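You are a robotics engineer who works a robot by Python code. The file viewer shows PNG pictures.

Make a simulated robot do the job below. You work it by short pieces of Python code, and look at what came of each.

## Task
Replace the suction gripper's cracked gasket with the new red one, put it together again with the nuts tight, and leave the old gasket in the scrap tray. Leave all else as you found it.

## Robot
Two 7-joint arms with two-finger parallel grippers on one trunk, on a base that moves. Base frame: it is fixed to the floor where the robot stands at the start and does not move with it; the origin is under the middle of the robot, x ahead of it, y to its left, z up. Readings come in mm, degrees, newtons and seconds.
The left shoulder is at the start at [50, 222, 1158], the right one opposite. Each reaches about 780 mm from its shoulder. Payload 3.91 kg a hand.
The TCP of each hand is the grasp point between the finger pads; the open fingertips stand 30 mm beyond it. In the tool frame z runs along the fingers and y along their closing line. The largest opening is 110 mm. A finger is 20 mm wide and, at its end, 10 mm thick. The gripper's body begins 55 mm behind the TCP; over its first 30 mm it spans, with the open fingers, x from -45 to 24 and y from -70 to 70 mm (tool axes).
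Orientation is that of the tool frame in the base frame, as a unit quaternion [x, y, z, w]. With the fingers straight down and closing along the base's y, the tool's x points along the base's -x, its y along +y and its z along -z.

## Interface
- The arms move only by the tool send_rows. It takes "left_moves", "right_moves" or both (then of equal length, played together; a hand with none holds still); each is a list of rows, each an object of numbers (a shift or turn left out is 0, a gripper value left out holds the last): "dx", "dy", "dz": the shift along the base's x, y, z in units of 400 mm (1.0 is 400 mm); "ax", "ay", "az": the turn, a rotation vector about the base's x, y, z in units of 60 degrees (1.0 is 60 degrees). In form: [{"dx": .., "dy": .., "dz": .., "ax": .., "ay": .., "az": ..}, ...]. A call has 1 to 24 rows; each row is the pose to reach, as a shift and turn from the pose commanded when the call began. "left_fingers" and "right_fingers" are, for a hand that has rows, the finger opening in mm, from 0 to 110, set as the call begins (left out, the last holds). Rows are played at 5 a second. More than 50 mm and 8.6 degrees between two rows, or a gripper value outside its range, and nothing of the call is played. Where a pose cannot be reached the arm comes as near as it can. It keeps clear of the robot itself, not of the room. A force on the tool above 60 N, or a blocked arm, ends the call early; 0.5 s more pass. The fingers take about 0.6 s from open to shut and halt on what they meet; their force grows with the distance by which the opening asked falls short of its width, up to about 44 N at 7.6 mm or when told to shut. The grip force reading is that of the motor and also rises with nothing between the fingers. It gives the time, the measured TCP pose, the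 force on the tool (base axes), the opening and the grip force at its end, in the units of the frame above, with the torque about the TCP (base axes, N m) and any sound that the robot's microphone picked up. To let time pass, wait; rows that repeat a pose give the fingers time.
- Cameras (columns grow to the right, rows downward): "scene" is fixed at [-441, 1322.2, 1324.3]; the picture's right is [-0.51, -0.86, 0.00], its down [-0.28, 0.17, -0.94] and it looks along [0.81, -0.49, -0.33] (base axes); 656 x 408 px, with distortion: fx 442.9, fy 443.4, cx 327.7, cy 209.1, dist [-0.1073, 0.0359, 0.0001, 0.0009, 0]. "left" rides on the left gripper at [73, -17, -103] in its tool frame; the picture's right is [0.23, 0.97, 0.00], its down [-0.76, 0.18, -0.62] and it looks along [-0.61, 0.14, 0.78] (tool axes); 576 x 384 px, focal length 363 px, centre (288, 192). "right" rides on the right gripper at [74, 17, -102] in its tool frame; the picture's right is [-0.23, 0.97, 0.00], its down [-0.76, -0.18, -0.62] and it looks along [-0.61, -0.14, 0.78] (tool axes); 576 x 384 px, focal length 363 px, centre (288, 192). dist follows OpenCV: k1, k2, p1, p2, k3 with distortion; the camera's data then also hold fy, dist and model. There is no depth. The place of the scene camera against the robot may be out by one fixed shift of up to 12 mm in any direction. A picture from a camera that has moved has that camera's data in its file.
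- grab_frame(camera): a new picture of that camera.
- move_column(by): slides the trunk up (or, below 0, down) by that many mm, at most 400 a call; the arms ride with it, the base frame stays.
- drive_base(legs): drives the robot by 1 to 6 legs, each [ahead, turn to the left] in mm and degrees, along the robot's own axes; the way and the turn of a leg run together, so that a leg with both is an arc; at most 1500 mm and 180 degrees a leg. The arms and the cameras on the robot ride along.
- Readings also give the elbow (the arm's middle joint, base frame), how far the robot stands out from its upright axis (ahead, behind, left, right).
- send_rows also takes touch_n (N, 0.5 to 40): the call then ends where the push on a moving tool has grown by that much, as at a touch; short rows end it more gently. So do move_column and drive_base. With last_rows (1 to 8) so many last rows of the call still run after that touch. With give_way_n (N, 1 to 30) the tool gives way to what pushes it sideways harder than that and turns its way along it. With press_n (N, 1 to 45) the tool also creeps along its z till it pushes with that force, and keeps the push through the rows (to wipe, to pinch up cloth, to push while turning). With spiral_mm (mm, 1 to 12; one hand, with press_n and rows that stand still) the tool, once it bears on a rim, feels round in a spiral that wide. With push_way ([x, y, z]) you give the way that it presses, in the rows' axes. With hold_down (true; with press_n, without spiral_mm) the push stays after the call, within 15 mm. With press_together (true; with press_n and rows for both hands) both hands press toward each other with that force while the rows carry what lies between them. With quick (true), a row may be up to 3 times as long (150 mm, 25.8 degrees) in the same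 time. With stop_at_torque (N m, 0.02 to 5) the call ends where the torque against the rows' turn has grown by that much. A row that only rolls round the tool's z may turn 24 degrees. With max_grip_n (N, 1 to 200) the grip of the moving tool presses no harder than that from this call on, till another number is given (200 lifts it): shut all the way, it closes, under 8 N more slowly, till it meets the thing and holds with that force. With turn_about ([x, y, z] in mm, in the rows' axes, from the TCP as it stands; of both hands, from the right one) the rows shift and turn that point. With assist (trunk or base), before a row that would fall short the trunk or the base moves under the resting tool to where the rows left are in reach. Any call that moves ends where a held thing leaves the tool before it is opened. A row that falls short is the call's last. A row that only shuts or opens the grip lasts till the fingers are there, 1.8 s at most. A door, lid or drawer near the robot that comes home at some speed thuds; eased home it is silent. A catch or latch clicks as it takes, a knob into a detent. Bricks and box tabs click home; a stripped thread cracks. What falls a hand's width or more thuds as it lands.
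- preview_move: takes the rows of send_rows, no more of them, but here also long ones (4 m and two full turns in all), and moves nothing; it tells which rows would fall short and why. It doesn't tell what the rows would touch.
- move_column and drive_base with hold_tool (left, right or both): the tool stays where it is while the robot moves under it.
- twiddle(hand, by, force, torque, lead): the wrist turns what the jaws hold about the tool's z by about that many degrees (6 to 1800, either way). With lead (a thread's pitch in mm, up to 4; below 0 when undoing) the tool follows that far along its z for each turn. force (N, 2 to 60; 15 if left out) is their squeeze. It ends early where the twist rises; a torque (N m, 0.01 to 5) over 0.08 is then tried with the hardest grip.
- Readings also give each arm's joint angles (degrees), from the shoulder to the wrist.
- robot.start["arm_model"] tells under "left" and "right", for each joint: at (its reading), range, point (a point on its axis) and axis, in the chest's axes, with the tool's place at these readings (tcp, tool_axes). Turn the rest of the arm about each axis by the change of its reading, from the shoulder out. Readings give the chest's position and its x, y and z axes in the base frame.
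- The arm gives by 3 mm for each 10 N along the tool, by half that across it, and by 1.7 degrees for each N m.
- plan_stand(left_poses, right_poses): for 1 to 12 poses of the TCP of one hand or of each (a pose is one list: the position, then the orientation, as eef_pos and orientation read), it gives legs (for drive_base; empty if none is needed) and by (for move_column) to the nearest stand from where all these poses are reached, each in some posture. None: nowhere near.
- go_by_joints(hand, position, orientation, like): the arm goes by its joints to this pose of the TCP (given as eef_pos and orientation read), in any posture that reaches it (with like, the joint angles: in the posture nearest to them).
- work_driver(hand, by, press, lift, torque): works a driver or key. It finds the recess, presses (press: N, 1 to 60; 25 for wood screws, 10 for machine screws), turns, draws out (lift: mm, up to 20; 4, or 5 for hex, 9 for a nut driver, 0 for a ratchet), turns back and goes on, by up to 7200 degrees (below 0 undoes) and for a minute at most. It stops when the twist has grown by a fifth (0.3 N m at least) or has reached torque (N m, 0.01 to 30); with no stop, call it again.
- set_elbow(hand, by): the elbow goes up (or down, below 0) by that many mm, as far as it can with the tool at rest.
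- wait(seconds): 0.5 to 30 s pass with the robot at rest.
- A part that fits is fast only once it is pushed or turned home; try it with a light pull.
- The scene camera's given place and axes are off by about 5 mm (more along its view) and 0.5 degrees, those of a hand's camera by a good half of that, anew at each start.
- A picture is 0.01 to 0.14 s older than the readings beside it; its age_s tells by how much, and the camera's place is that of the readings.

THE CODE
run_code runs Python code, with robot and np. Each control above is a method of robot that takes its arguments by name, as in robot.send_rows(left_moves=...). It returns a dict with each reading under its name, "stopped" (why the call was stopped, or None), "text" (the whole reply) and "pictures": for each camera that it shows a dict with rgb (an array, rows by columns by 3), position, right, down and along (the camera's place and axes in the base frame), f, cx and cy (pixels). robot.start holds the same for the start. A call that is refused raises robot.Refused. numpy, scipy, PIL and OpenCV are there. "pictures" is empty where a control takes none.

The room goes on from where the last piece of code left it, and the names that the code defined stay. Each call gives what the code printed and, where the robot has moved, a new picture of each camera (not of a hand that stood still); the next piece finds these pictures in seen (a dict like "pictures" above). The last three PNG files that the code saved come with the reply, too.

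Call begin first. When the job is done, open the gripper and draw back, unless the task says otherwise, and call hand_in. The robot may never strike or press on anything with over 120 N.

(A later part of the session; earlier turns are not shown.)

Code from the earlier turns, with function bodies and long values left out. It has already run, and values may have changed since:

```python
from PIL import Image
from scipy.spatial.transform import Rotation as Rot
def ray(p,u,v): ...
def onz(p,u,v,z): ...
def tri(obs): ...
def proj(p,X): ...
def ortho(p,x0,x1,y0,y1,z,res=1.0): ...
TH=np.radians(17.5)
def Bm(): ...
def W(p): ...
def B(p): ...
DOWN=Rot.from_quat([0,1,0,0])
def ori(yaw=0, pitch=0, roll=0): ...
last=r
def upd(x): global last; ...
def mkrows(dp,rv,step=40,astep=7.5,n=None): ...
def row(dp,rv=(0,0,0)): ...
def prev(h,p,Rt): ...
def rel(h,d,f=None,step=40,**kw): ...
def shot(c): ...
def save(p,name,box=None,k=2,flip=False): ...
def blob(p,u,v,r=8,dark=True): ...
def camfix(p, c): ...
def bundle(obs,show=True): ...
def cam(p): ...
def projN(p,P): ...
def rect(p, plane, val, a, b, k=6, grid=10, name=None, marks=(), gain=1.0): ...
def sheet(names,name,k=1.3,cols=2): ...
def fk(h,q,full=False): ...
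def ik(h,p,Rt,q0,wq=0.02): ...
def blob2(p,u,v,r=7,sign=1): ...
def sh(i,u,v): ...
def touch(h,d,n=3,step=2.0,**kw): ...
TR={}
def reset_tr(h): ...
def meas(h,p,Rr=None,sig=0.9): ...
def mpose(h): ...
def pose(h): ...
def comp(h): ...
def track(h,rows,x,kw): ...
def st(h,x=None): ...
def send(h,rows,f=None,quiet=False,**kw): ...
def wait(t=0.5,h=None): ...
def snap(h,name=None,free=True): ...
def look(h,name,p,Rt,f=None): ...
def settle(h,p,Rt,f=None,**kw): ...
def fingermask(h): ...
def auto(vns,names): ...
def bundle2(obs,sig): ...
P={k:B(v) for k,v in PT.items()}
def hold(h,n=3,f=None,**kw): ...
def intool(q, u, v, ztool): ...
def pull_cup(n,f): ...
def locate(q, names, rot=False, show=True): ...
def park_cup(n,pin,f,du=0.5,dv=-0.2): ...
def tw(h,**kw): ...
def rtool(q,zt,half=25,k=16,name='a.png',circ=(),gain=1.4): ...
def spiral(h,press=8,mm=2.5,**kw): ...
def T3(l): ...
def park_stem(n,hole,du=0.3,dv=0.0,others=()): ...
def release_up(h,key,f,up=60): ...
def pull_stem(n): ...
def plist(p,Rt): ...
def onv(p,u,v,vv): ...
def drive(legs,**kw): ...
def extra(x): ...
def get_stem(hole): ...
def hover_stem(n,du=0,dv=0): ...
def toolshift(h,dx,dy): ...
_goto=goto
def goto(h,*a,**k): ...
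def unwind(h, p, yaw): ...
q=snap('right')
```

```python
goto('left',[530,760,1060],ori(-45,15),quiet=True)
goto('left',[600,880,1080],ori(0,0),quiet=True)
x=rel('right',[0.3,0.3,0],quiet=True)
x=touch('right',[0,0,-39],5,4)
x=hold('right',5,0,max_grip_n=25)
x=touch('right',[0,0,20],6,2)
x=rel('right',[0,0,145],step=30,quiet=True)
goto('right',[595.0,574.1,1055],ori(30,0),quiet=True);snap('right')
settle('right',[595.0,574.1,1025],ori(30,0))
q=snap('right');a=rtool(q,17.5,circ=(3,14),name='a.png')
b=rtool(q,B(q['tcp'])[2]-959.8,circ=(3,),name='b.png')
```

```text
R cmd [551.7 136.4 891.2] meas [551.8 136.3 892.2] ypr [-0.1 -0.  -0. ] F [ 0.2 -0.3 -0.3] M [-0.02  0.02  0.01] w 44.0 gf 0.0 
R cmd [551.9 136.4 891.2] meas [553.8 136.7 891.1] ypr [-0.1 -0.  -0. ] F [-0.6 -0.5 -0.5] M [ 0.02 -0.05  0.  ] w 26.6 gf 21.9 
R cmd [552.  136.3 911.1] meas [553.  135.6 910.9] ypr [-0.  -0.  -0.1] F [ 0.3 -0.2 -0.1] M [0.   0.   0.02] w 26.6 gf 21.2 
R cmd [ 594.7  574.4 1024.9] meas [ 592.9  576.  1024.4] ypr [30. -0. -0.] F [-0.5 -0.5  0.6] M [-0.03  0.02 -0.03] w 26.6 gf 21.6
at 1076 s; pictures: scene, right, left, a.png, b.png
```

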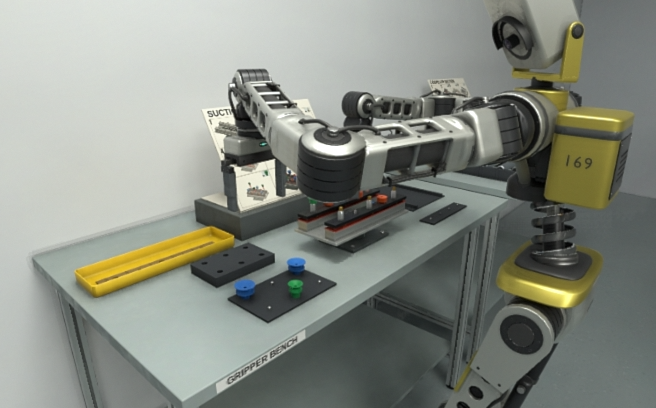

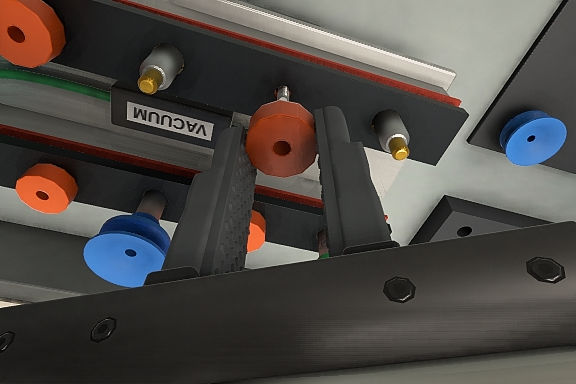

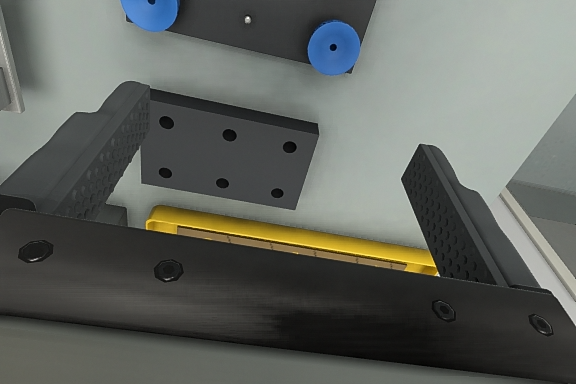

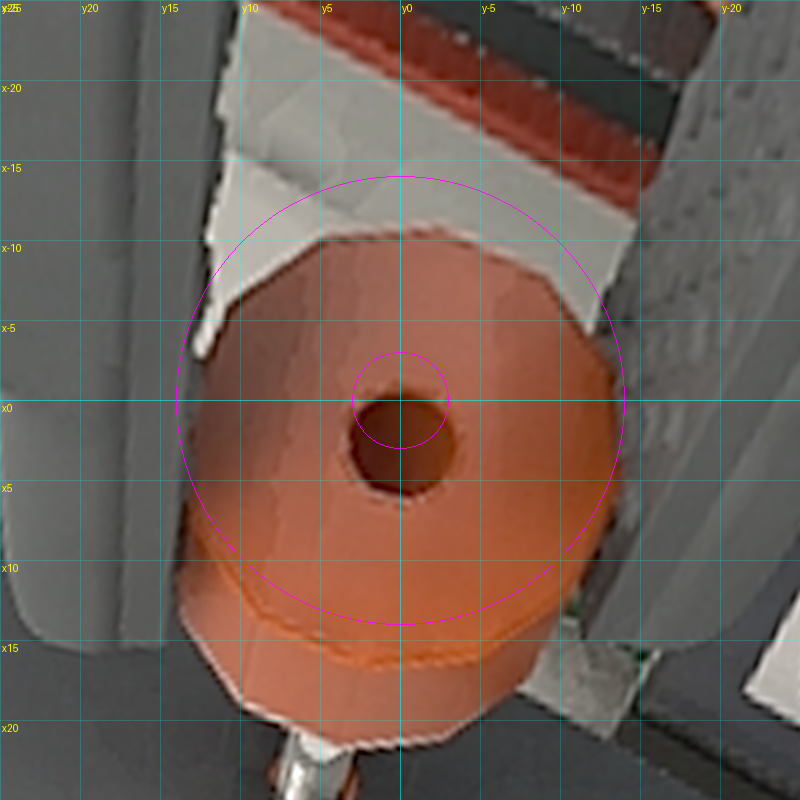

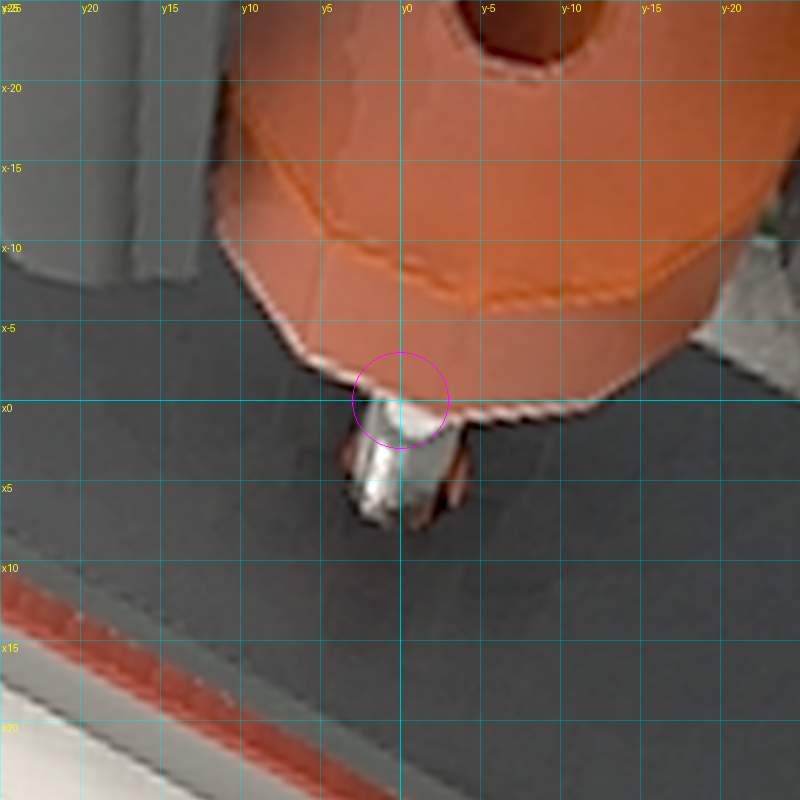

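```python
toolshift('right',-2.6,-0.9)
x=touch('right',[0,0,-25],4,3)
x=touch('right',[0,0,-18],4,0.8)
wait(0.5,'right')
```

```text
R cmd [ 597.4  574.9 1000. ] meas [ 597.3  574.9 1000.3] ypr [30.1 -0.1  0. ] F [ 0.1 -0.4  0.6] M [-0.01  0.01  0.01] w 26.6 gf 21.3 
R cmd [597.5 574.9 988.5] meas [598.4 575.2 988.5] ypr [30.1 -0.   0. ] F [ 0.3  0.5 -0.3] M [ 0.01 -0.03 -0.04] w 26.3 gf 25.8 STOP: stopped in row 18 (right hand): the force on the tool changed by as much as was asked; the commanded pose now 
R cmd [597.5 574.9 988.5] meas [598.4 575.2 988.5] ypr [30.1 -0.   0. ] F [2.5 0.7 0.4] M [ 0.05 -0.06  0.04] w 26.3 gf 25.9
at 1083 s; pictures: scene, right
```

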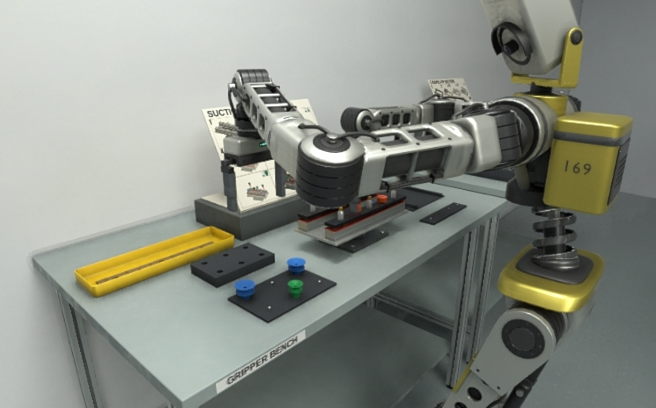

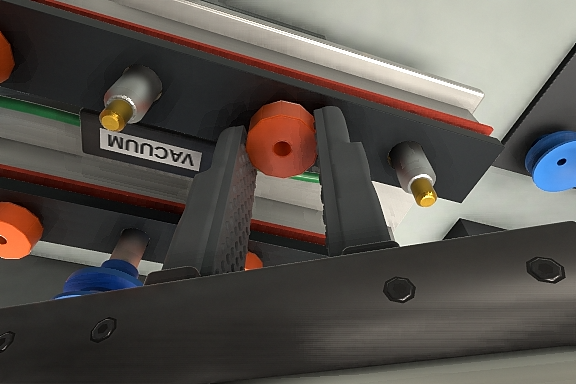

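```python
x=hold('right',3,40)
toolshift('right',2.4,0);wait(0.5,'right')
q=snap('right');a=rtool(q,B(q['tcp'])[2]-970.5,circ=(3,14),name='a.png')
```

```text
R cmd [597.5 574.9 988.5] meas [597.9 574.8 988.4] ypr [30.1 -0.   0. ] F [ 0.3  0.1 -0.1] M [-0.02 -0.   -0.01] w 40.2 gf 0.0 
R cmd [595.4 573.6 988.1] meas [595.1 573.2 987.7] ypr [30.1 -0.   0. ] F [-0.4  0.   0.2] M [ 0.01 -0.   -0.01] w 40.2 gf 0.1
at 1085 s; pictures: scene, right, a.png
```

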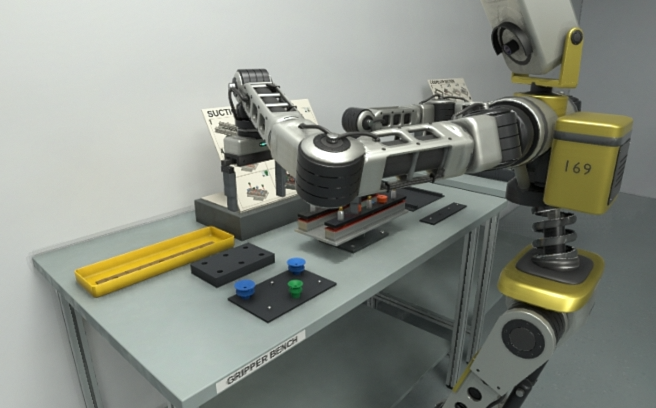

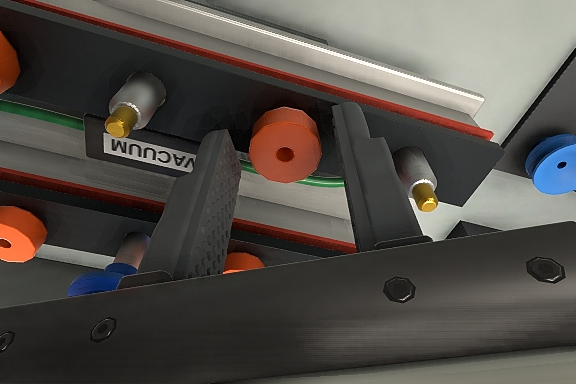

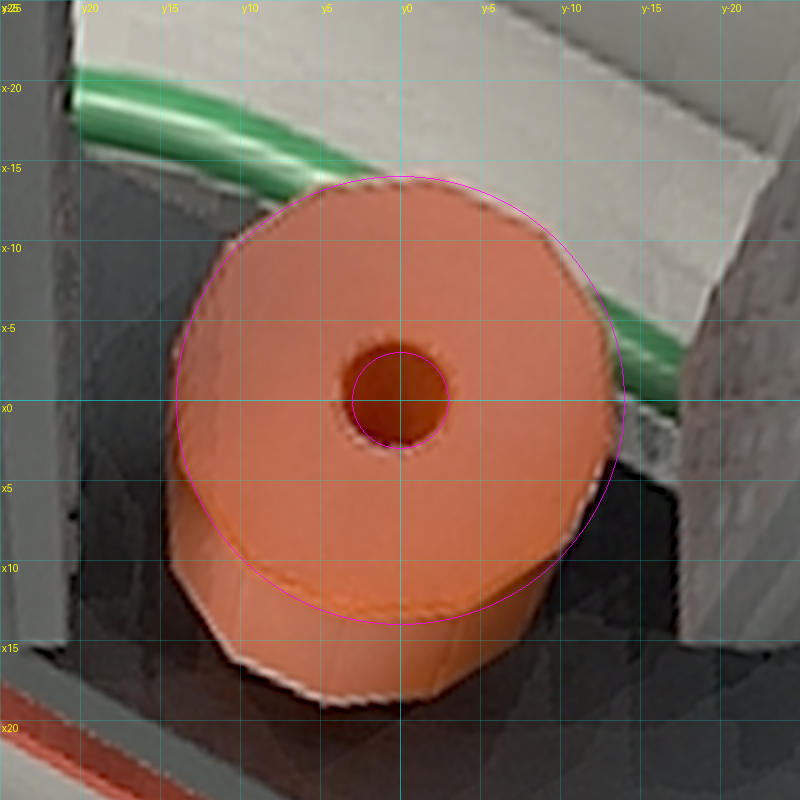

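```python
toolshift('right',0,0.3)
x=hold('right',5,0,max_grip_n=25)
x=rel('right',[0,0,-1.2])
ms=[]
for i in range(10):
    x=send('right',[row([0,0,-15/360*1.0],[0,0,np.radians(-15)])],quiet=True)
    ms.append((x['right_moment'][2],x['right_contact_force'][2]))
print(ms);st('right')
x=rel('right',[0,0,3.0]);wait(0.5,'right');fz=last['right_contact_force'][2];x=rel('right',[0,0,-1.8])
if fz<-1.5:
    x=hold('right',2,36,quiet=True)
    goto('right',None,ori(30,0),astep=8,quiet=True)
    x=tw('right',by=1150,lead=1.0,force=15);print(last['right_joint angles'])
    q=snap('right');a=rtool(q,17,circ=(3,14),name='a.png')
```

```text
R cmd [595.3 573.9 988.1] meas [595.3 573.1 987.2] ypr [30.1 -0.   0. ] F [ 0.3  0.6 -0.3] M [ 0.04  0.03 -0.02] w 26.4 gf 26.2 
R cmd [595.3 573.9 986.9] meas [595.3 573.1 987.2] ypr [30.1 -0.   0. ] F [ 2.3 -1.   1.4] M [-0.01 -0.01  0.02] w 26.4 gf 26.3 
[(0.03, 2.1), (-0.02, 2.8), (0.05, 0.2), (0.03, 2.0), (0.03, 0.2), (0.03, 2.3), (0.02, 2.3), (0.04, 1.2), (0.02, 2.7), (0.03, 3.2)]
R cmd [595.3 573.9 986.6] meas [594.6 574.7 987.1] ypr [-119.9   -0.     0. ] F [2.  2.2 3.2] M [0.01 0.01 0.03] w 26.3 gf 25.7 
R cmd [595.3 573.9 989.6] meas [594.6 574.7 987.1] ypr [-119.9   -0.     0. ] F [ 2.4  2.4 -2.9] M [ 0.1  -0.05  0.04] w 26.3 gf 26.3 
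R cmd [595.3 573.9 989.6] meas [594.6 574.7 987.1] ypr [-119.9   -0.     0. ] F [ 2.6  2.1 -3. ] M [ 0.1  -0.06  0.  ] w 26.3 gf 26.6 
R cmd [595.3 573.9 987.8] meas [594.6 574.7 987.1] ypr [-119.9   -0.     0. ] F [ 2.3  2.  -0.3] M [0.11 0.01 0.03] w 26.3 gf 25.6 
R cmd [595.1 573.9 984.8] meas [594.9 574.  984.8] ypr [139.3  -0.4   0.1] F [-0.8 -0.2  0.1] M [-0.03  0.04 -0.02] w 40.3 gf 0.2 
   >> fingers rolled: 1150.0 | strokes: 7
None
[88.8, -5.5, -92.1, 75.3, -91.3, 88.3, 121.9]
at 1159 s; pictures: scene, right, a.png
```

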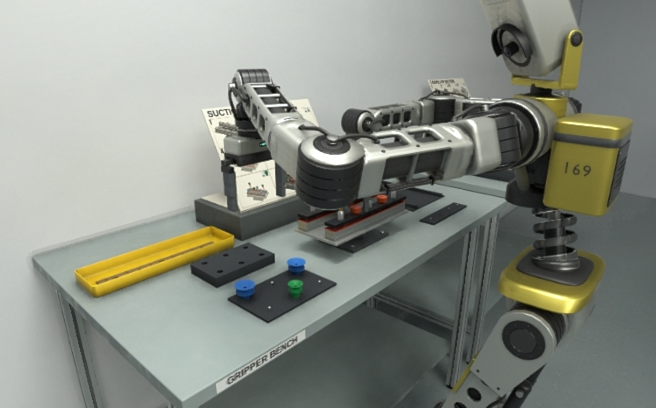

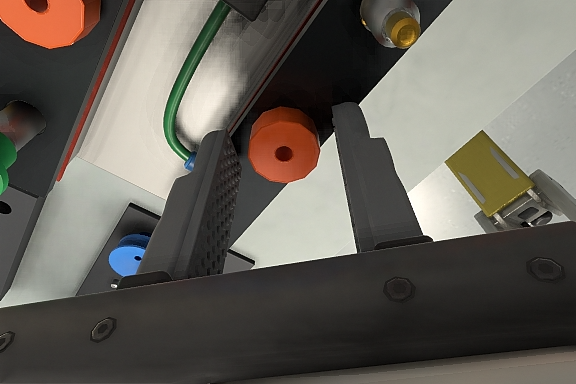

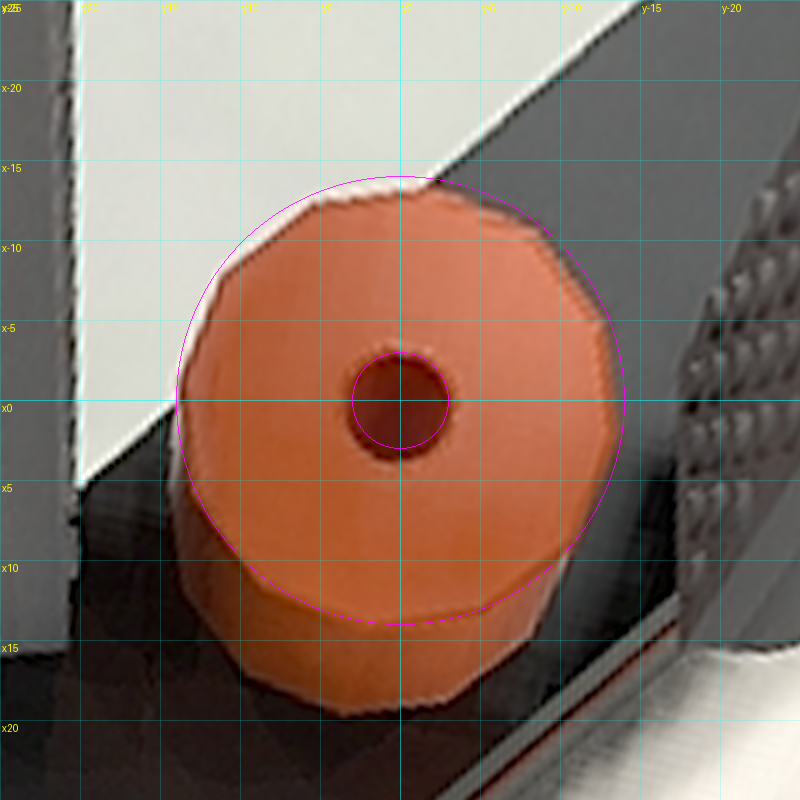

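```python
def yaw_of(h): return (Rot.from_euler('z',-np.degrees(TH),degrees=True)*TR[h]['R']*DOWN.inv()).as_euler('ZYX',degrees=True)[0]
def tighten(h,lim,maxdeg=200,step=6):
    tot=0;ms=[]
    while tot<maxdeg:
        m=ms[-1][1] if ms else 0
        sdeg=step if m<0.22 else (3 if m<0.45 else 2)
        x=send(h,[row([0,0,-sdeg/360*1.0],[0,0,np.radians(-sdeg)])]+[row([0,0,-sdeg/360*1.0],[0,0,np.radians(-sdeg)])]*2,quiet=True);tot+=sdeg
        ms.append((tot,x[h+'_moment'][2],x[h+'_grip_width']))
        if x[h+'_moment'][2]>=lim or x['stopped'] or 'heard' in x['text'] or 'out of reach' in x['text']: break
    print(ms);st(h);return ms
unwind('right',[595.1,573.9,984.0],19.3);print(last['right_joint angles'])
x=hold('right',5,0,max_grip_n=200)
ms=tighten('right',0.3,220)
```

```text
[89.1, -5.1, -92.9, 75.6, -90.3, 86.9, -118.3]
R cmd [594.9 573.9 983.9] meas [594.2 573.6 983.5] ypr [19.3 -0.   0. ] F [ 0.4 -0.3 -0.1] M [-0.03  0.02  0.01] w 26.4 gf 44.0 
[(6, 0.05, 26.4), (12, 0.06, 26.4), (18, 0.04, 26.4), (24, -0.01, 26.4), (30, 0.01, 26.4), (36, 0.03, 26.4), (42, 0.01, 26.4), (48, 0.04, 26.4), (54, 0.02, 26.4), (60, 0.03, 26.4), (66, -0.01, 26.4), (72, 0.06, 26.4), (78, 0.04, 26.4), (84, 0.06, 26.4), (90, 0.09, 26.4), (96, 0.05, 26.4), (102, 0.15, 26.4), (108, 0.06, 26.4), (114, 0.07, 26.4), (120, 0.05, 26.4), (126, 0.12, 26.4), (132, 0.07, 26.4), (138, 0.14, 26.4), (144, 0.12, 26.4), (150, 0.16, 26.4), (156, 0.12, 26.4), (162, 0.13, 26.4), (168, 0.14, 26.6), (174, 0.15, 26.6), (180, 0.03, 25.7), (186, 0.1, 25.3), (192, 0.18, 24.9), (198, 0.17, 25.0), (204, 0.17, 25.0), (210, 0.13, 25.0), (216, 0.2, 25.0), (222, 0.17, 25.0)]
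R cmd [595.1 573.9 983.2] meas [596.7 573.6 982.6] ypr [157.3   0.    0. ] F [ 2.   1.9 -0.2] M [-0.06 -0.01  0.17] w 25.0 gf 44.2
at 1194 s; pictures: scene, right
```

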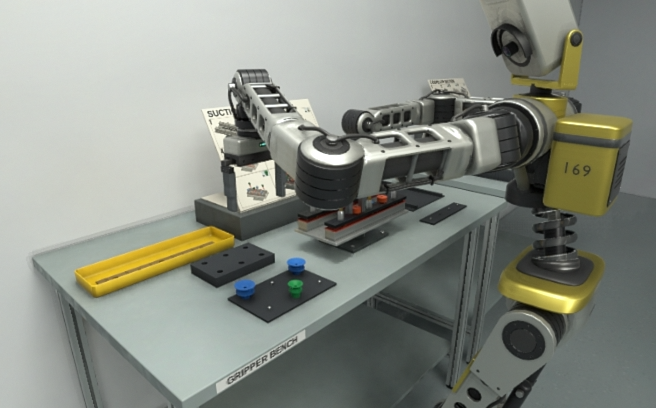

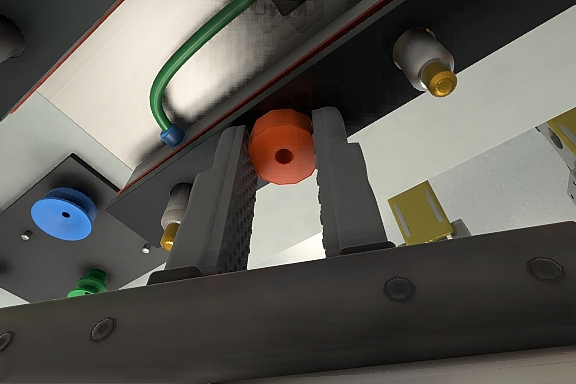

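```python
x=hold('right',2,38,quiet=True)
unwind('right',[595.3,574.0,983.4],-22.7)
x=hold('right',5,0,max_grip_n=200)
ms=tighten('right',0.3,120)
yawL=yaw_of('right')
x=hold('right',2,40,quiet=True)
x=touch('right',[0,0,45],5,4)
unwind('right',[595.5,458.9,1030],9.2);snap('right')
settle('right',[595.5,458.9,1020],ori(9.2,0))
x=touch('right',[0,0,-36.3],5,4)
q=snap('right');a=rtool(q,B(q['tcp'])[2]-966.6,circ=(3,14),name='a.png')
```

```text
R cmd [595.2 573.6 983.2] meas [594.9 572.5 982.7] ypr [-22.7  -0.1  -0. ] F [ 0.1 -0.8 -1.2] M [-0.05  0.05 -0.01] w 24.9 gf 43.4 
[(6, 0.16, 24.9), (12, 0.2, 24.9), (18, 0.19, 24.9), (24, 0.22, 24.9), (27, 0.15, 24.9), (33, 0.24, 24.9), (36, 0.24, 24.9), (39, 0.25, 24.9), (42, 0.22, 24.9), (45, 0.23, 24.9), (48, 0.24, 24.9), (51, 0.24, 24.9), (54, 0.23, 24.9), (57, 0.29, 24.9), (60, 0.31, 24.9)]
R cmd [595.2 573.6 983.1] meas [594.4 572.2 982.6] ypr [-82.7  -0.1  -0. ] F [-1.2 -2.7  0.5] M [0.06 0.   0.31] w 24.9 gf 44.5 
R cmd [ 595.8  574.  1028.3] meas [ 596.7  575.3 1028.9] ypr [-82.6  -0.   -0. ] F [ 0.5 -0.2 -0.2] M [0.02 0.03 0.01] w 39.8 gf 0.1 
R cmd [ 595.4  458.9 1020. ] meas [ 594.6  458.8 1020.4] ypr [9.2 0.  0. ] F [ 0.2  0.2 -1.7] M [ 0.02  0.   -0.02] w 39.8 gf 0.0 
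R cmd [595.4 459.  983.9] meas [595.3 460.  985.1] ypr [9.2 0.  0. ] F [0.3 0.2 0. ] M [0.01 0.02 0.02] w 39.8 gf 0.0
at 1223 s; pictures: scene, right, a.png
```

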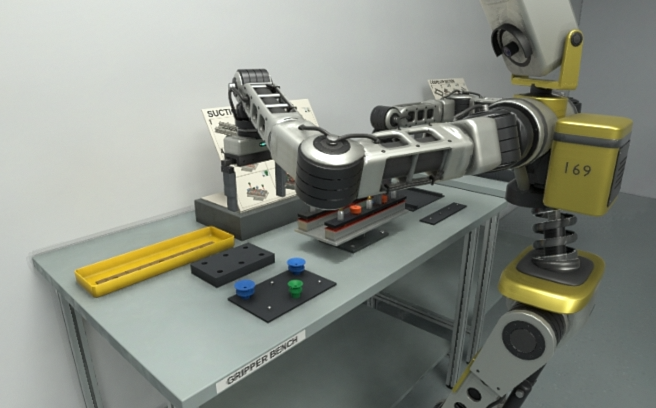

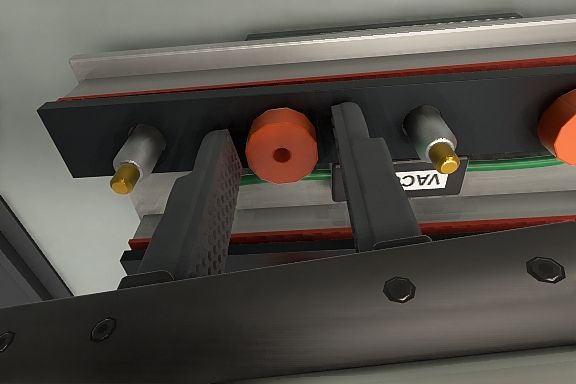

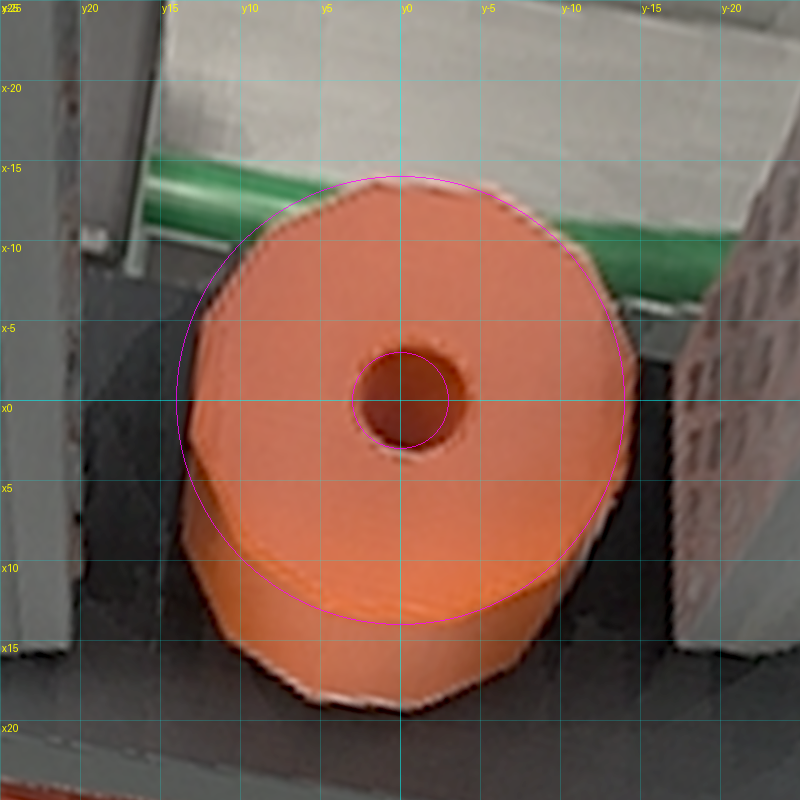

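```python
toolshift('right',0,-0.7)
x=hold('right',5,0,max_grip_n=200)
ms=tighten('right',0.45,215)
```

```text
R cmd [595.4 458.2 983.8] meas [594.1 458.2 982.9] ypr [ 9.1 -0.   0. ] F [ 0.3 -2.6 -0.1] M [-0.08 -0.01 -0.02] w 26.2 gf 44.0 
[(6, 0.05, 26.2), (12, 0.02, 26.2), (18, 0.03, 26.2), (24, 0.03, 26.2), (30, 0.02, 26.2), (36, 0.02, 26.2), (42, -0.02, 26.2), (48, 0.04, 26.2), (54, 0.01, 26.2), (60, 0.02, 26.2), (66, 0.03, 26.2), (72, 0.04, 26.2), (78, 0.04, 26.2), (84, 0.01, 26.2), (90, 0.02, 26.2), (96, 0.03, 26.2), (102, 0.06, 26.2), (108, 0.08, 26.2), (114, 0.07, 26.2), (120, 0.13, 26.2), (126, 0.06, 26.2), (132, 0.05, 26.2), (138, 0.13, 26.2), (144, 0.08, 25.8), (150, -0.05, 25.1), (156, 0.06, 24.7), (162, 0.13, 24.7), (168, 0.13, 24.7), (174, 0.17, 24.7), (180, 0.21, 24.7), (186, 0.13, 24.7), (192, 0.1, 24.7), (198, 0.21, 24.8), (204, 0.2, 24.8), (210, 0.18, 24.8), (216, 0.23, 24.8)]
R cmd [595.4 458.2 983.2] meas [593.9 458.2 982.7] ypr [153.1  -0.    0. ] F [-0.1  0.8 -0.2] M [-0.02  0.05  0.23] w 24.8 gf 43.9
at 1251 s; pictures: scene, right
```

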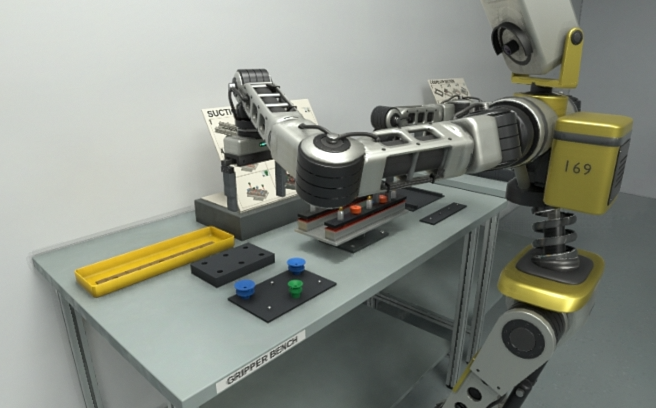

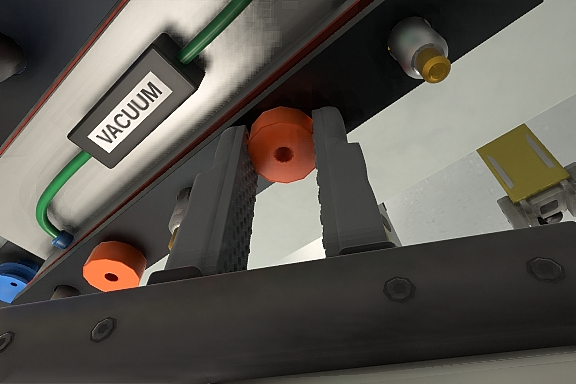

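```python
x=hold('right',2,38,quiet=True)
unwind('right',[595.4,458.5,983.3],-26.9)
x=hold('right',5,0,max_grip_n=200)
ms=tighten('right',0.62,170)
```

```text
R cmd [595.4 458.5 983.3] meas [595.  458.3 983.9] ypr [-26.9  -0.    0. ] F [ 0.  -0.9  0.3] M [-0.04  0.04  0.03] w 24.8 gf 44.3 
[(6, 0.24, 24.8), (9, 0.19, 24.8), (15, 0.22, 24.8), (18, 0.23, 24.8), (21, 0.22, 24.8), (24, 0.14, 24.8), (30, 0.27, 24.8), (33, 0.29, 24.8), (36, 0.28, 24.8), (39, 0.22, 24.8), (42, 0.26, 24.8), (45, 0.4, 24.8), (48, 0.28, 24.8), (51, 0.4, 24.8), (54, 0.24, 24.8), (57, 0.24, 24.8), (60, 0.35, 24.8), (63, 0.27, 24.8), (66, 0.23, 24.8), (69, 0.26, 24.8), (72, 0.3, 24.8), (75, 0.28, 24.8), (78, 0.35, 24.8), (81, 0.34, 24.8), (84, 0.35, 24.8), (87, 0.37, 24.8), (90, 0.36, 24.8), (93, 0.39, 24.8), (96, 0.13, 24.8), (102, 0.39, 24.8), (105, 0.42, 24.8), (108, 0.8, 25.1)]
R cmd [595.4 458.5 983. ] meas [595.6 458.  982.7] ypr [-134.9   -0.     0. ] F [-1.6  0.3 -3.1] M [-0.12 -0.02  0.8 ] w 25.1 gf 43.7
at 1282 s; pictures: scene, right
```

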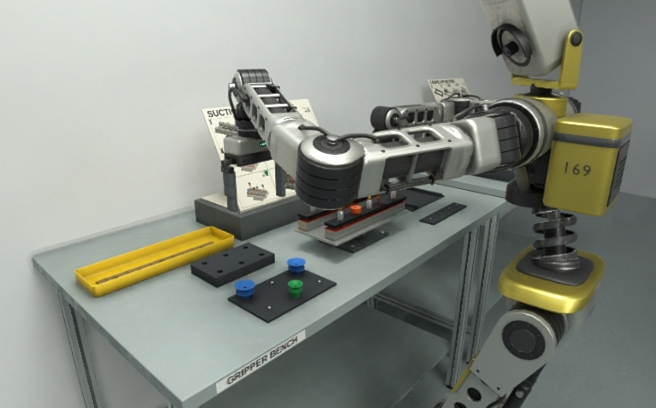

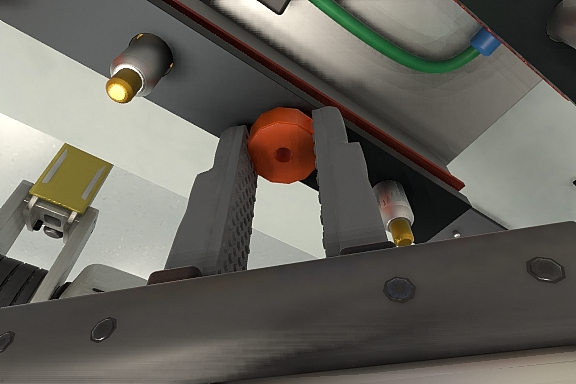

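```python
wait(1.0,'right')
for i in range(3):
    x=send('right',[row([0,0,0],[0,0,np.radians(-1)])]*3);wait(0.5,'right')
    if last['right_moment'][2]>0.9 or last['right_grip_width']>25.6: break
```

```text
R cmd [595.4 458.5 983. ] meas [595.6 458.  982.7] ypr [-134.9   -0.     0. ] F [ 0.1 -0.  -2.5] M [0.19 0.01 0.67] w 25.1 gf 43.8 
R cmd [595.4 458.5 983. ] meas [595.7 458.1 982.7] ypr [-135.9   -0.     0. ] F [-2.5 -2.5 -0.3] M [-0.03  0.01  0.9 ] w 25.2 gf 43.8 
R cmd [595.4 458.5 983. ] meas [595.7 458.1 982.7] ypr [-135.9   -0.     0. ] F [-2.1 -2.   0. ] M [0.13 0.03 0.76] w 25.2 gf 44.0 
   !! rot jump [0.1 0.3 1.2]
R cmd [595.5 458.4 982.9] meas [595.8 458.3 982.7] ypr [-135.7    0.1   -0.3] F [-0.5 -0.8  0.1] M [ 0.05 -0.02  0.79] w 25.5 gf 44.3 
R cmd [595.5 458.4 982.9] meas [595.8 458.3 982.7] ypr [-135.7    0.1   -0.3] F [-1.  -0.8  0.6] M [ 0.11 -0.05  0.74] w 25.5 gf 44.3 
R cmd [595.5 458.4 982.9] meas [595.7 458.2 982.7] ypr [-136.7    0.1   -0.3] F [ 0.9 -0.3 -2.2] M [ 0.05 -0.02  0.68] w 25.6 gf 44.1 
R cmd [595.5 458.4 982.9] meas [595.7 458.2 982.7] ypr [-136.7    0.1   -0.3] F [ 0.2 -1.2 -2.5] M [ 0.13 -0.01  0.6 ] w 25.6 gf 44.0
at 1286 s; pictures: scene, right
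```

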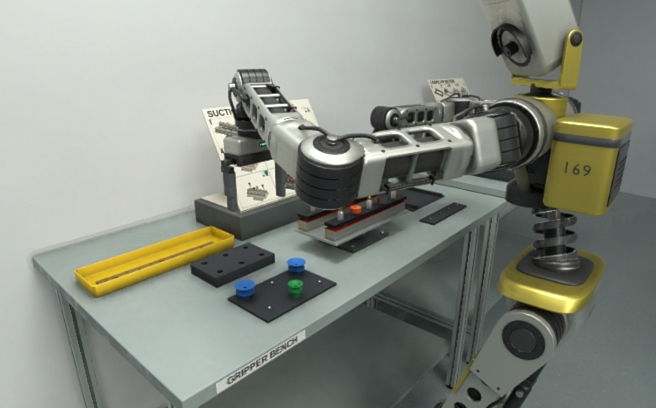

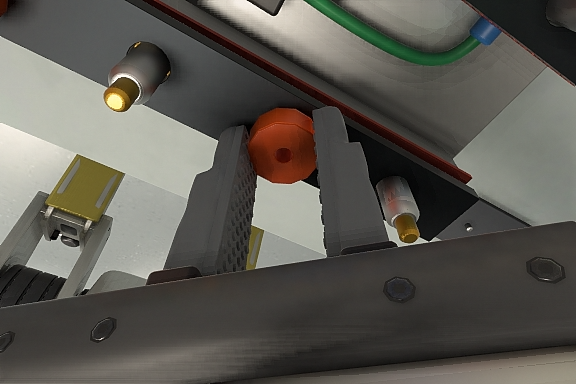

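```python
x=send('right',[row([0,0,0],[0,0,np.radians(1.2)])]*2)
x=hold('right',3,40)
x=touch('right',[0,0,45],5,4)
unwind('right',[595.2,574.0,1030],yawL);snap('right')
settle('right',[595.2,574.0,1020],ori(yawL,0))
x=touch('right',[0,0,-36.5],5,4)
q=snap('right');a=rtool(q,B(q['tcp'])[2]-966.4,circ=(3,14),name='a.png')
x=hold('right',5,0,max_grip_n=200)
ms=tighten('right',0.62,130)
```

```text
R cmd [595.5 458.4 982.9] meas [595.7 458.2 982.7] ypr [-135.5    0.1   -0.3] F [-0.9 -0.  -3.3] M [-0.1  -0.08  0.11] w 25.6 gf 44.0 
R cmd [595.6 458.5 983.4] meas [595.8 458.8 985.2] ypr [-136.     0.    -0.2] F [-0.2  0.1  0.1] M [0.02 0.02 0.03] w 40.2 gf 0.0 
R cmd [ 595.7  458.6 1028.3] meas [ 596.3  458.9 1028.2] ypr [-136.2    0.    -0.2] F [-0.3  0.8  0.9] M [-0.03 -0.01  0.02] w 40.2 gf 0.1 
R cmd [ 595.2  574.  1020. ] meas [ 593.8  575.  1021.7] ypr [-82.7  -0.    0. ] F [-1.4  0.  -0.2] M [0.02 0.   0.03] w 40.2 gf 0.0 
R cmd [595.4 574.1 983.5] meas [596.9 574.6 983.5] ypr [-82.7  -0.    0. ] F [-0.9 -0.3 -0.6] M [ 0.01  0.02 -0.02] w 40.2 gf 0.1 
R cmd [595.4 574.  983.4] meas [596.6 574.5 983.6] ypr [-82.8  -0.    0. ] F [-0.9 -0.1 -0.4] M [0.01 0.05 0.02] w 24.7 gf 44.0 
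[(6, 0.22, 24.7), (9, 0.21, 24.7), (15, 0.33, 24.7), (18, 0.7, 25.0)]
R cmd [595.4 574.  983.4] meas [596.7 574.8 983.5] ypr [-100.8   -0.     0. ] F [ 1.9  0.  -0.8] M [-0.05  0.01  0.7 ] w 25.0 gf 43.5
at 1301 s; pictures: scene, right, a.png
```

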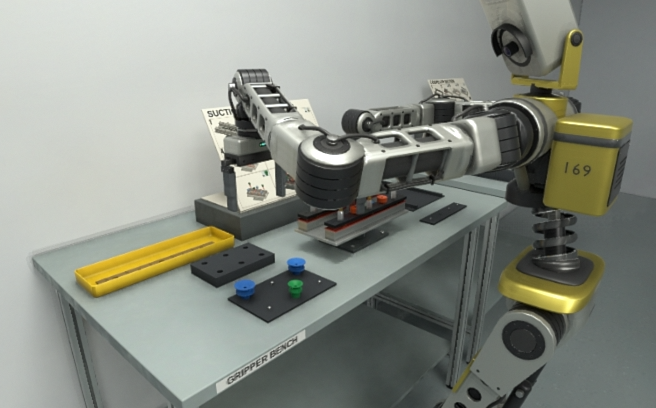

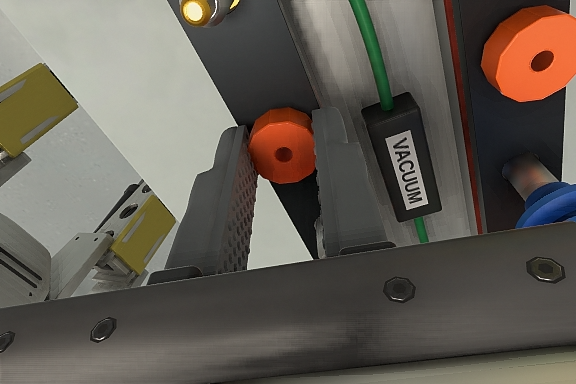

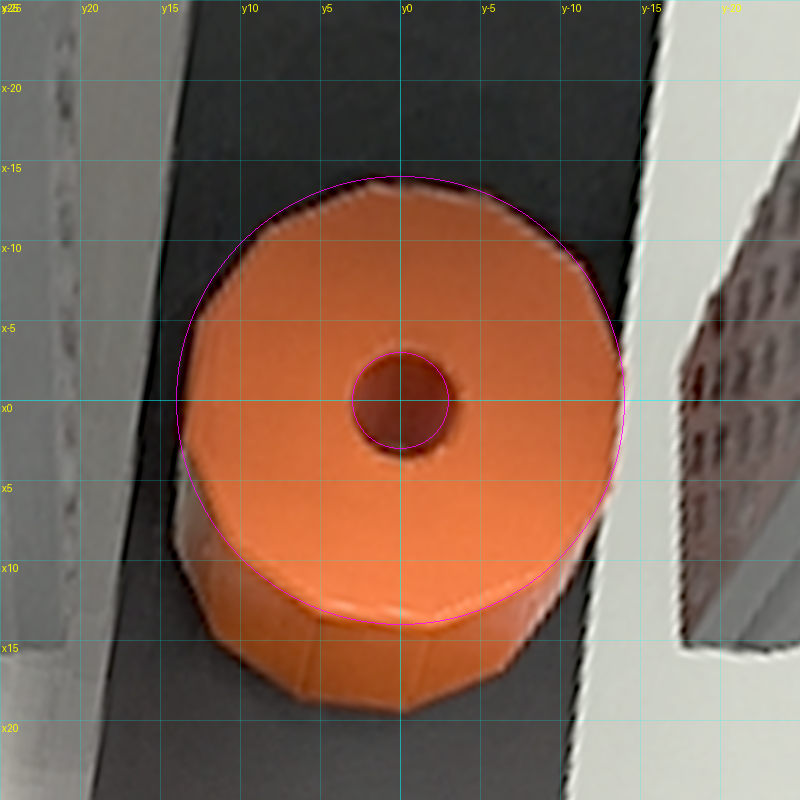

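```python
for i in range(3):
    x=send('right',[row([0,0,0],[0,0,np.radians(-1)])]*3)
    if last['right_moment'][2]>0.9 or last['right_grip_width']>25.4: break
x=send('right',[row([0,0,0],[0,0,np.radians(1.2)])]*2,quiet=True)
x=hold('right',3,40,quiet=True)
x=touch('right',[0,0,45],5,4)
unwind('right',[595.5,458.6,1030],-133.5);snap('right')
settle('right',[595.5,458.6,1020],ori(-133.5,0))
x=touch('right',[0,0,-36.5],5,4)
x=hold('right',5,0,max_grip_n=200)
for i in range(6):
    x=send('right',[row([0,0,0],[0,0,np.radians(-1)])]*3)
    if last['right_moment'][2]>0.75 or last['right_grip_width']>25.5: break
```

```text
R cmd [595.4 574.  983.4] meas [596.7 574.9 983.5] ypr [-101.8   -0.     0. ] F [0.8 0.4 0.3] M [0.02 0.04 0.83] w 25.1 gf 43.9 
R cmd [595.4 574.  983.4] meas [596.7 574.9 983.5] ypr [-102.8   -0.     0. ] F [ 1.6  0.2 -0.9] M [-0.02  0.01  0.91] w 25.2 gf 44.2 
R cmd [ 595.3  573.7 1028.6] meas [ 596.2  572.7 1029.7] ypr [-101.6   -0.1    0. ] F [-0.5 -0.2 -0.4] M [ 0.   -0.05  0.  ] w 40.3 gf 0.0 
R cmd [ 595.4  458.8 1020. ] meas [ 594.4  460.6 1020. ] ypr [-133.5   -0.     0. ] F [-0.2  0.6 -0.2] M [0. 0. 0.] w 40.3 gf 0.0 
R cmd [595.3 458.8 983.5] meas [594.2 459.7 983.1] ypr [-133.6   -0.     0. ] F [-0.7 -0.1  0.3] M [-0.01  0.    0.01] w 40.3 gf 0.0 
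R cmd [595.3 458.8 983.5] meas [596.  459.7 983.4] ypr [-133.6   -0.     0. ] F [ 2.1 -3.5  0.3] M [ 0.09 -0.01  0.06] w 25.1 gf 44.1 
R cmd [595.3 458.8 983.5] meas [595.9 459.7 983.4] ypr [-134.6   -0.     0. ] F [ 2.2 -2.1  0.2] M [0.02 0.   0.58] w 25.1 gf 43.8 
R cmd [595.3 458.8 983.5] meas [596.  459.7 983.4] ypr [-135.6   -0.     0. ] F [ 3.1 -3.  -0.5] M [-0.01  0.    0.79] w 25.1 gf 44.0
at 1315 s; pictures: scene, right
```

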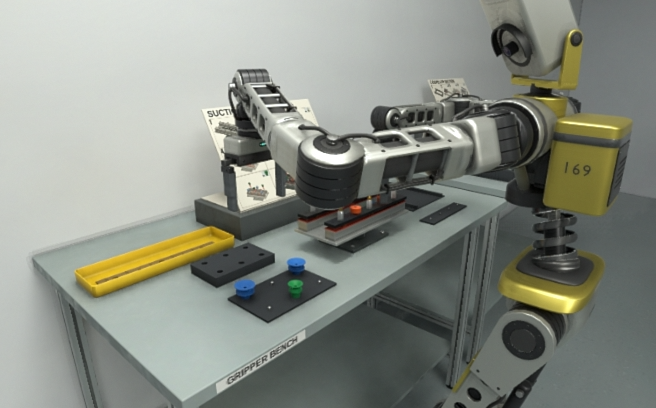

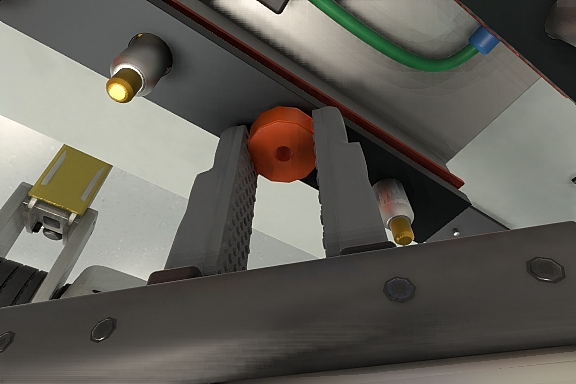

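```python
x=send('right',[row([0,0,0],[0,0,np.radians(1.0)])]*2,quiet=True)
x=hold('right',3,40,quiet=True)
x=touch('right',[0,0,45],5,4)
x=rel('right',[0,0,35],quiet=True)
unwind('right',[580,230,1080],-45)
def hover_cup(pin,f):
    goto('left',[P[pin][0],P[pin][1],1060],ori(0,0),f=f,quiet=True);snap('left')
    goto('left',[P[pin][0],P[pin][1],990],ori(0,0),quiet=True);snap('left')
    settle('left',[P[pin][0],P[pin][1],935],ori(0,0))
    q=snap('left');return rtool(q,B(q['tcp'])[2]-878,circ=(3,),name='a.png',half=30,k=12)
hover_cup('P3',62)
```

```text
R cmd [ 595.3  458.9 1028.6] meas [ 595.1  459.1 1029.5] ypr [-134.5   -0.     0.1] F [ 0.4 -0.1  0. ] M [ 0.01 -0.01  0.02] w 40.1 gf 0.0 
L cmd [605.8 774.9 935.1] meas [605.9 775.4 936.3] ypr [ 0. -0. -0.] F [ 0.9 -0.3  0.1] M [ 0.02 -0.02  0.  ] w 61.8 gf 0.1
at 1326 s; pictures: scene, right, left, a.png
```

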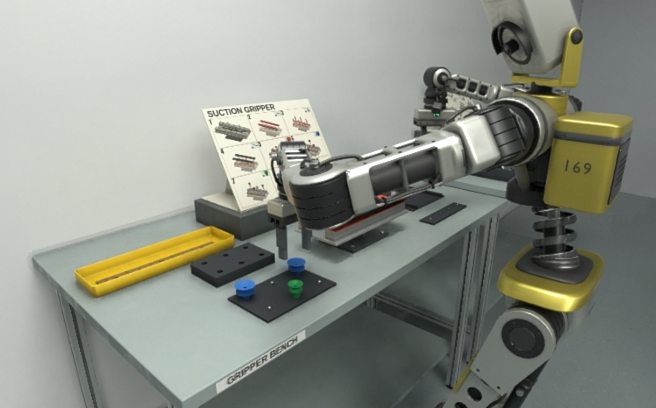

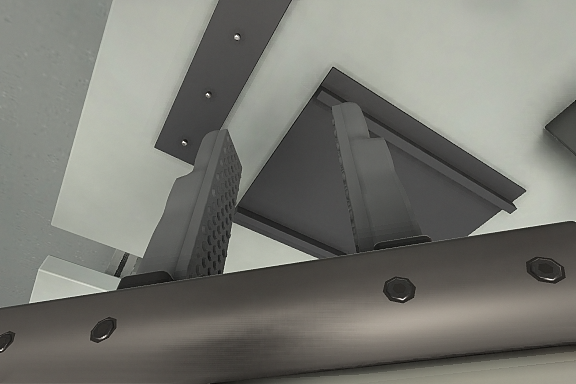

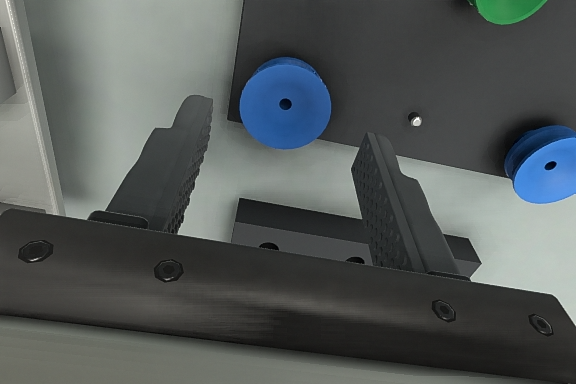

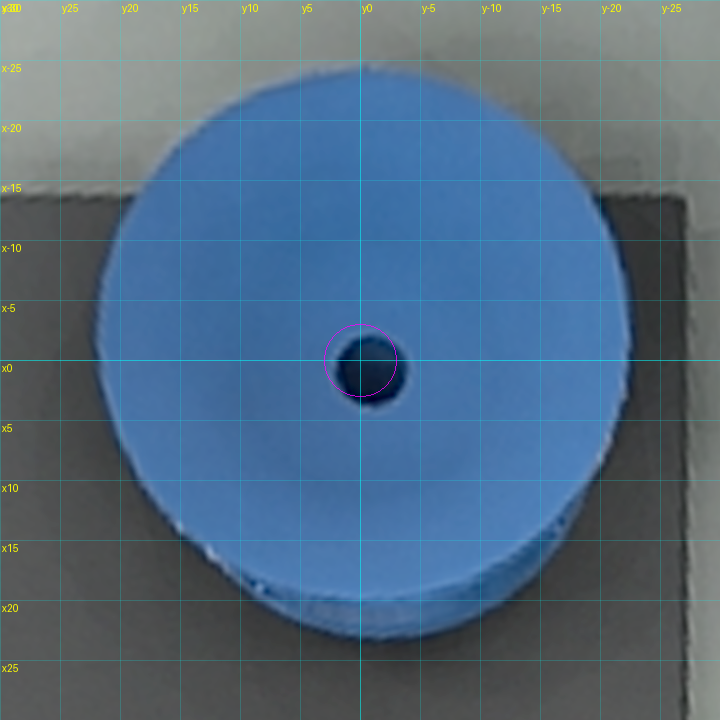

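```python
def take_cup(n,dx,dy):
    toolshift('left',dx,dy)
    x=touch('left',[0,0,-41.5],5,4)
    if x['stopped']: raise RuntimeError
    x=hold('left',6,0,max_grip_n=35)
    x=touch('left',[0,0,16],8,2)
    if x['stopped']: raise RuntimeError
    x=rel('left',[0,0,160],step=30,quiet=True)
    goto('left',[P[n][0],P[n][1],1075],ori(0,0),quiet=True);snap('left')
    settle('left',[P[n][0],P[n][1],1068],ori(0,0))
    q=snap('left');a=rtool(q,15.8,circ=(3,),name=None,half=25,k=14);b=rtool(q,B(q['tcp'])[2]-982,circ=(3,),name=None,half=25,k=14)
    im=Image.new('RGB',(1400,700));im.paste(a,(0,0));im.paste(b,(700,0));im.save('a.png')
take_cup('A0',0.5,-0.8)
```

```text
L cmd [605.6 774.2 893.6] meas [606.7 773.2 894.4] ypr [ 0. -0. -0.] F [-0.7 -1.  -0.1] M [-0.03  0.02 -0.01] w 61.8 gf 0.0 
L cmd [605.6 774.1 893.7] meas [605.4 772.6 894.3] ypr [ 0.  0. -0.] F [ 0.5  0.8 -0.3] M [-0.03  0.01 -0.02] w 40.0 gf 34.4 
L cmd [605.6 774.  909.8] meas [605.6 773.4 911. ] ypr [ 0.  0. -0.] F [ 0.1 -0.   0.3] M [0.01 0.01 0.  ] w 40.0 gf 34.1 
L cmd [ 595.6  401.1 1068. ] meas [ 593.8  401.2 1067.9] ypr [ 0. -0.  0.] F [-1.1 -0.2 -0.4] M [-0.01  0.03 -0.03] w 40.0 gf 34.1
at 1339 s; pictures: scene, left, a.png
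```

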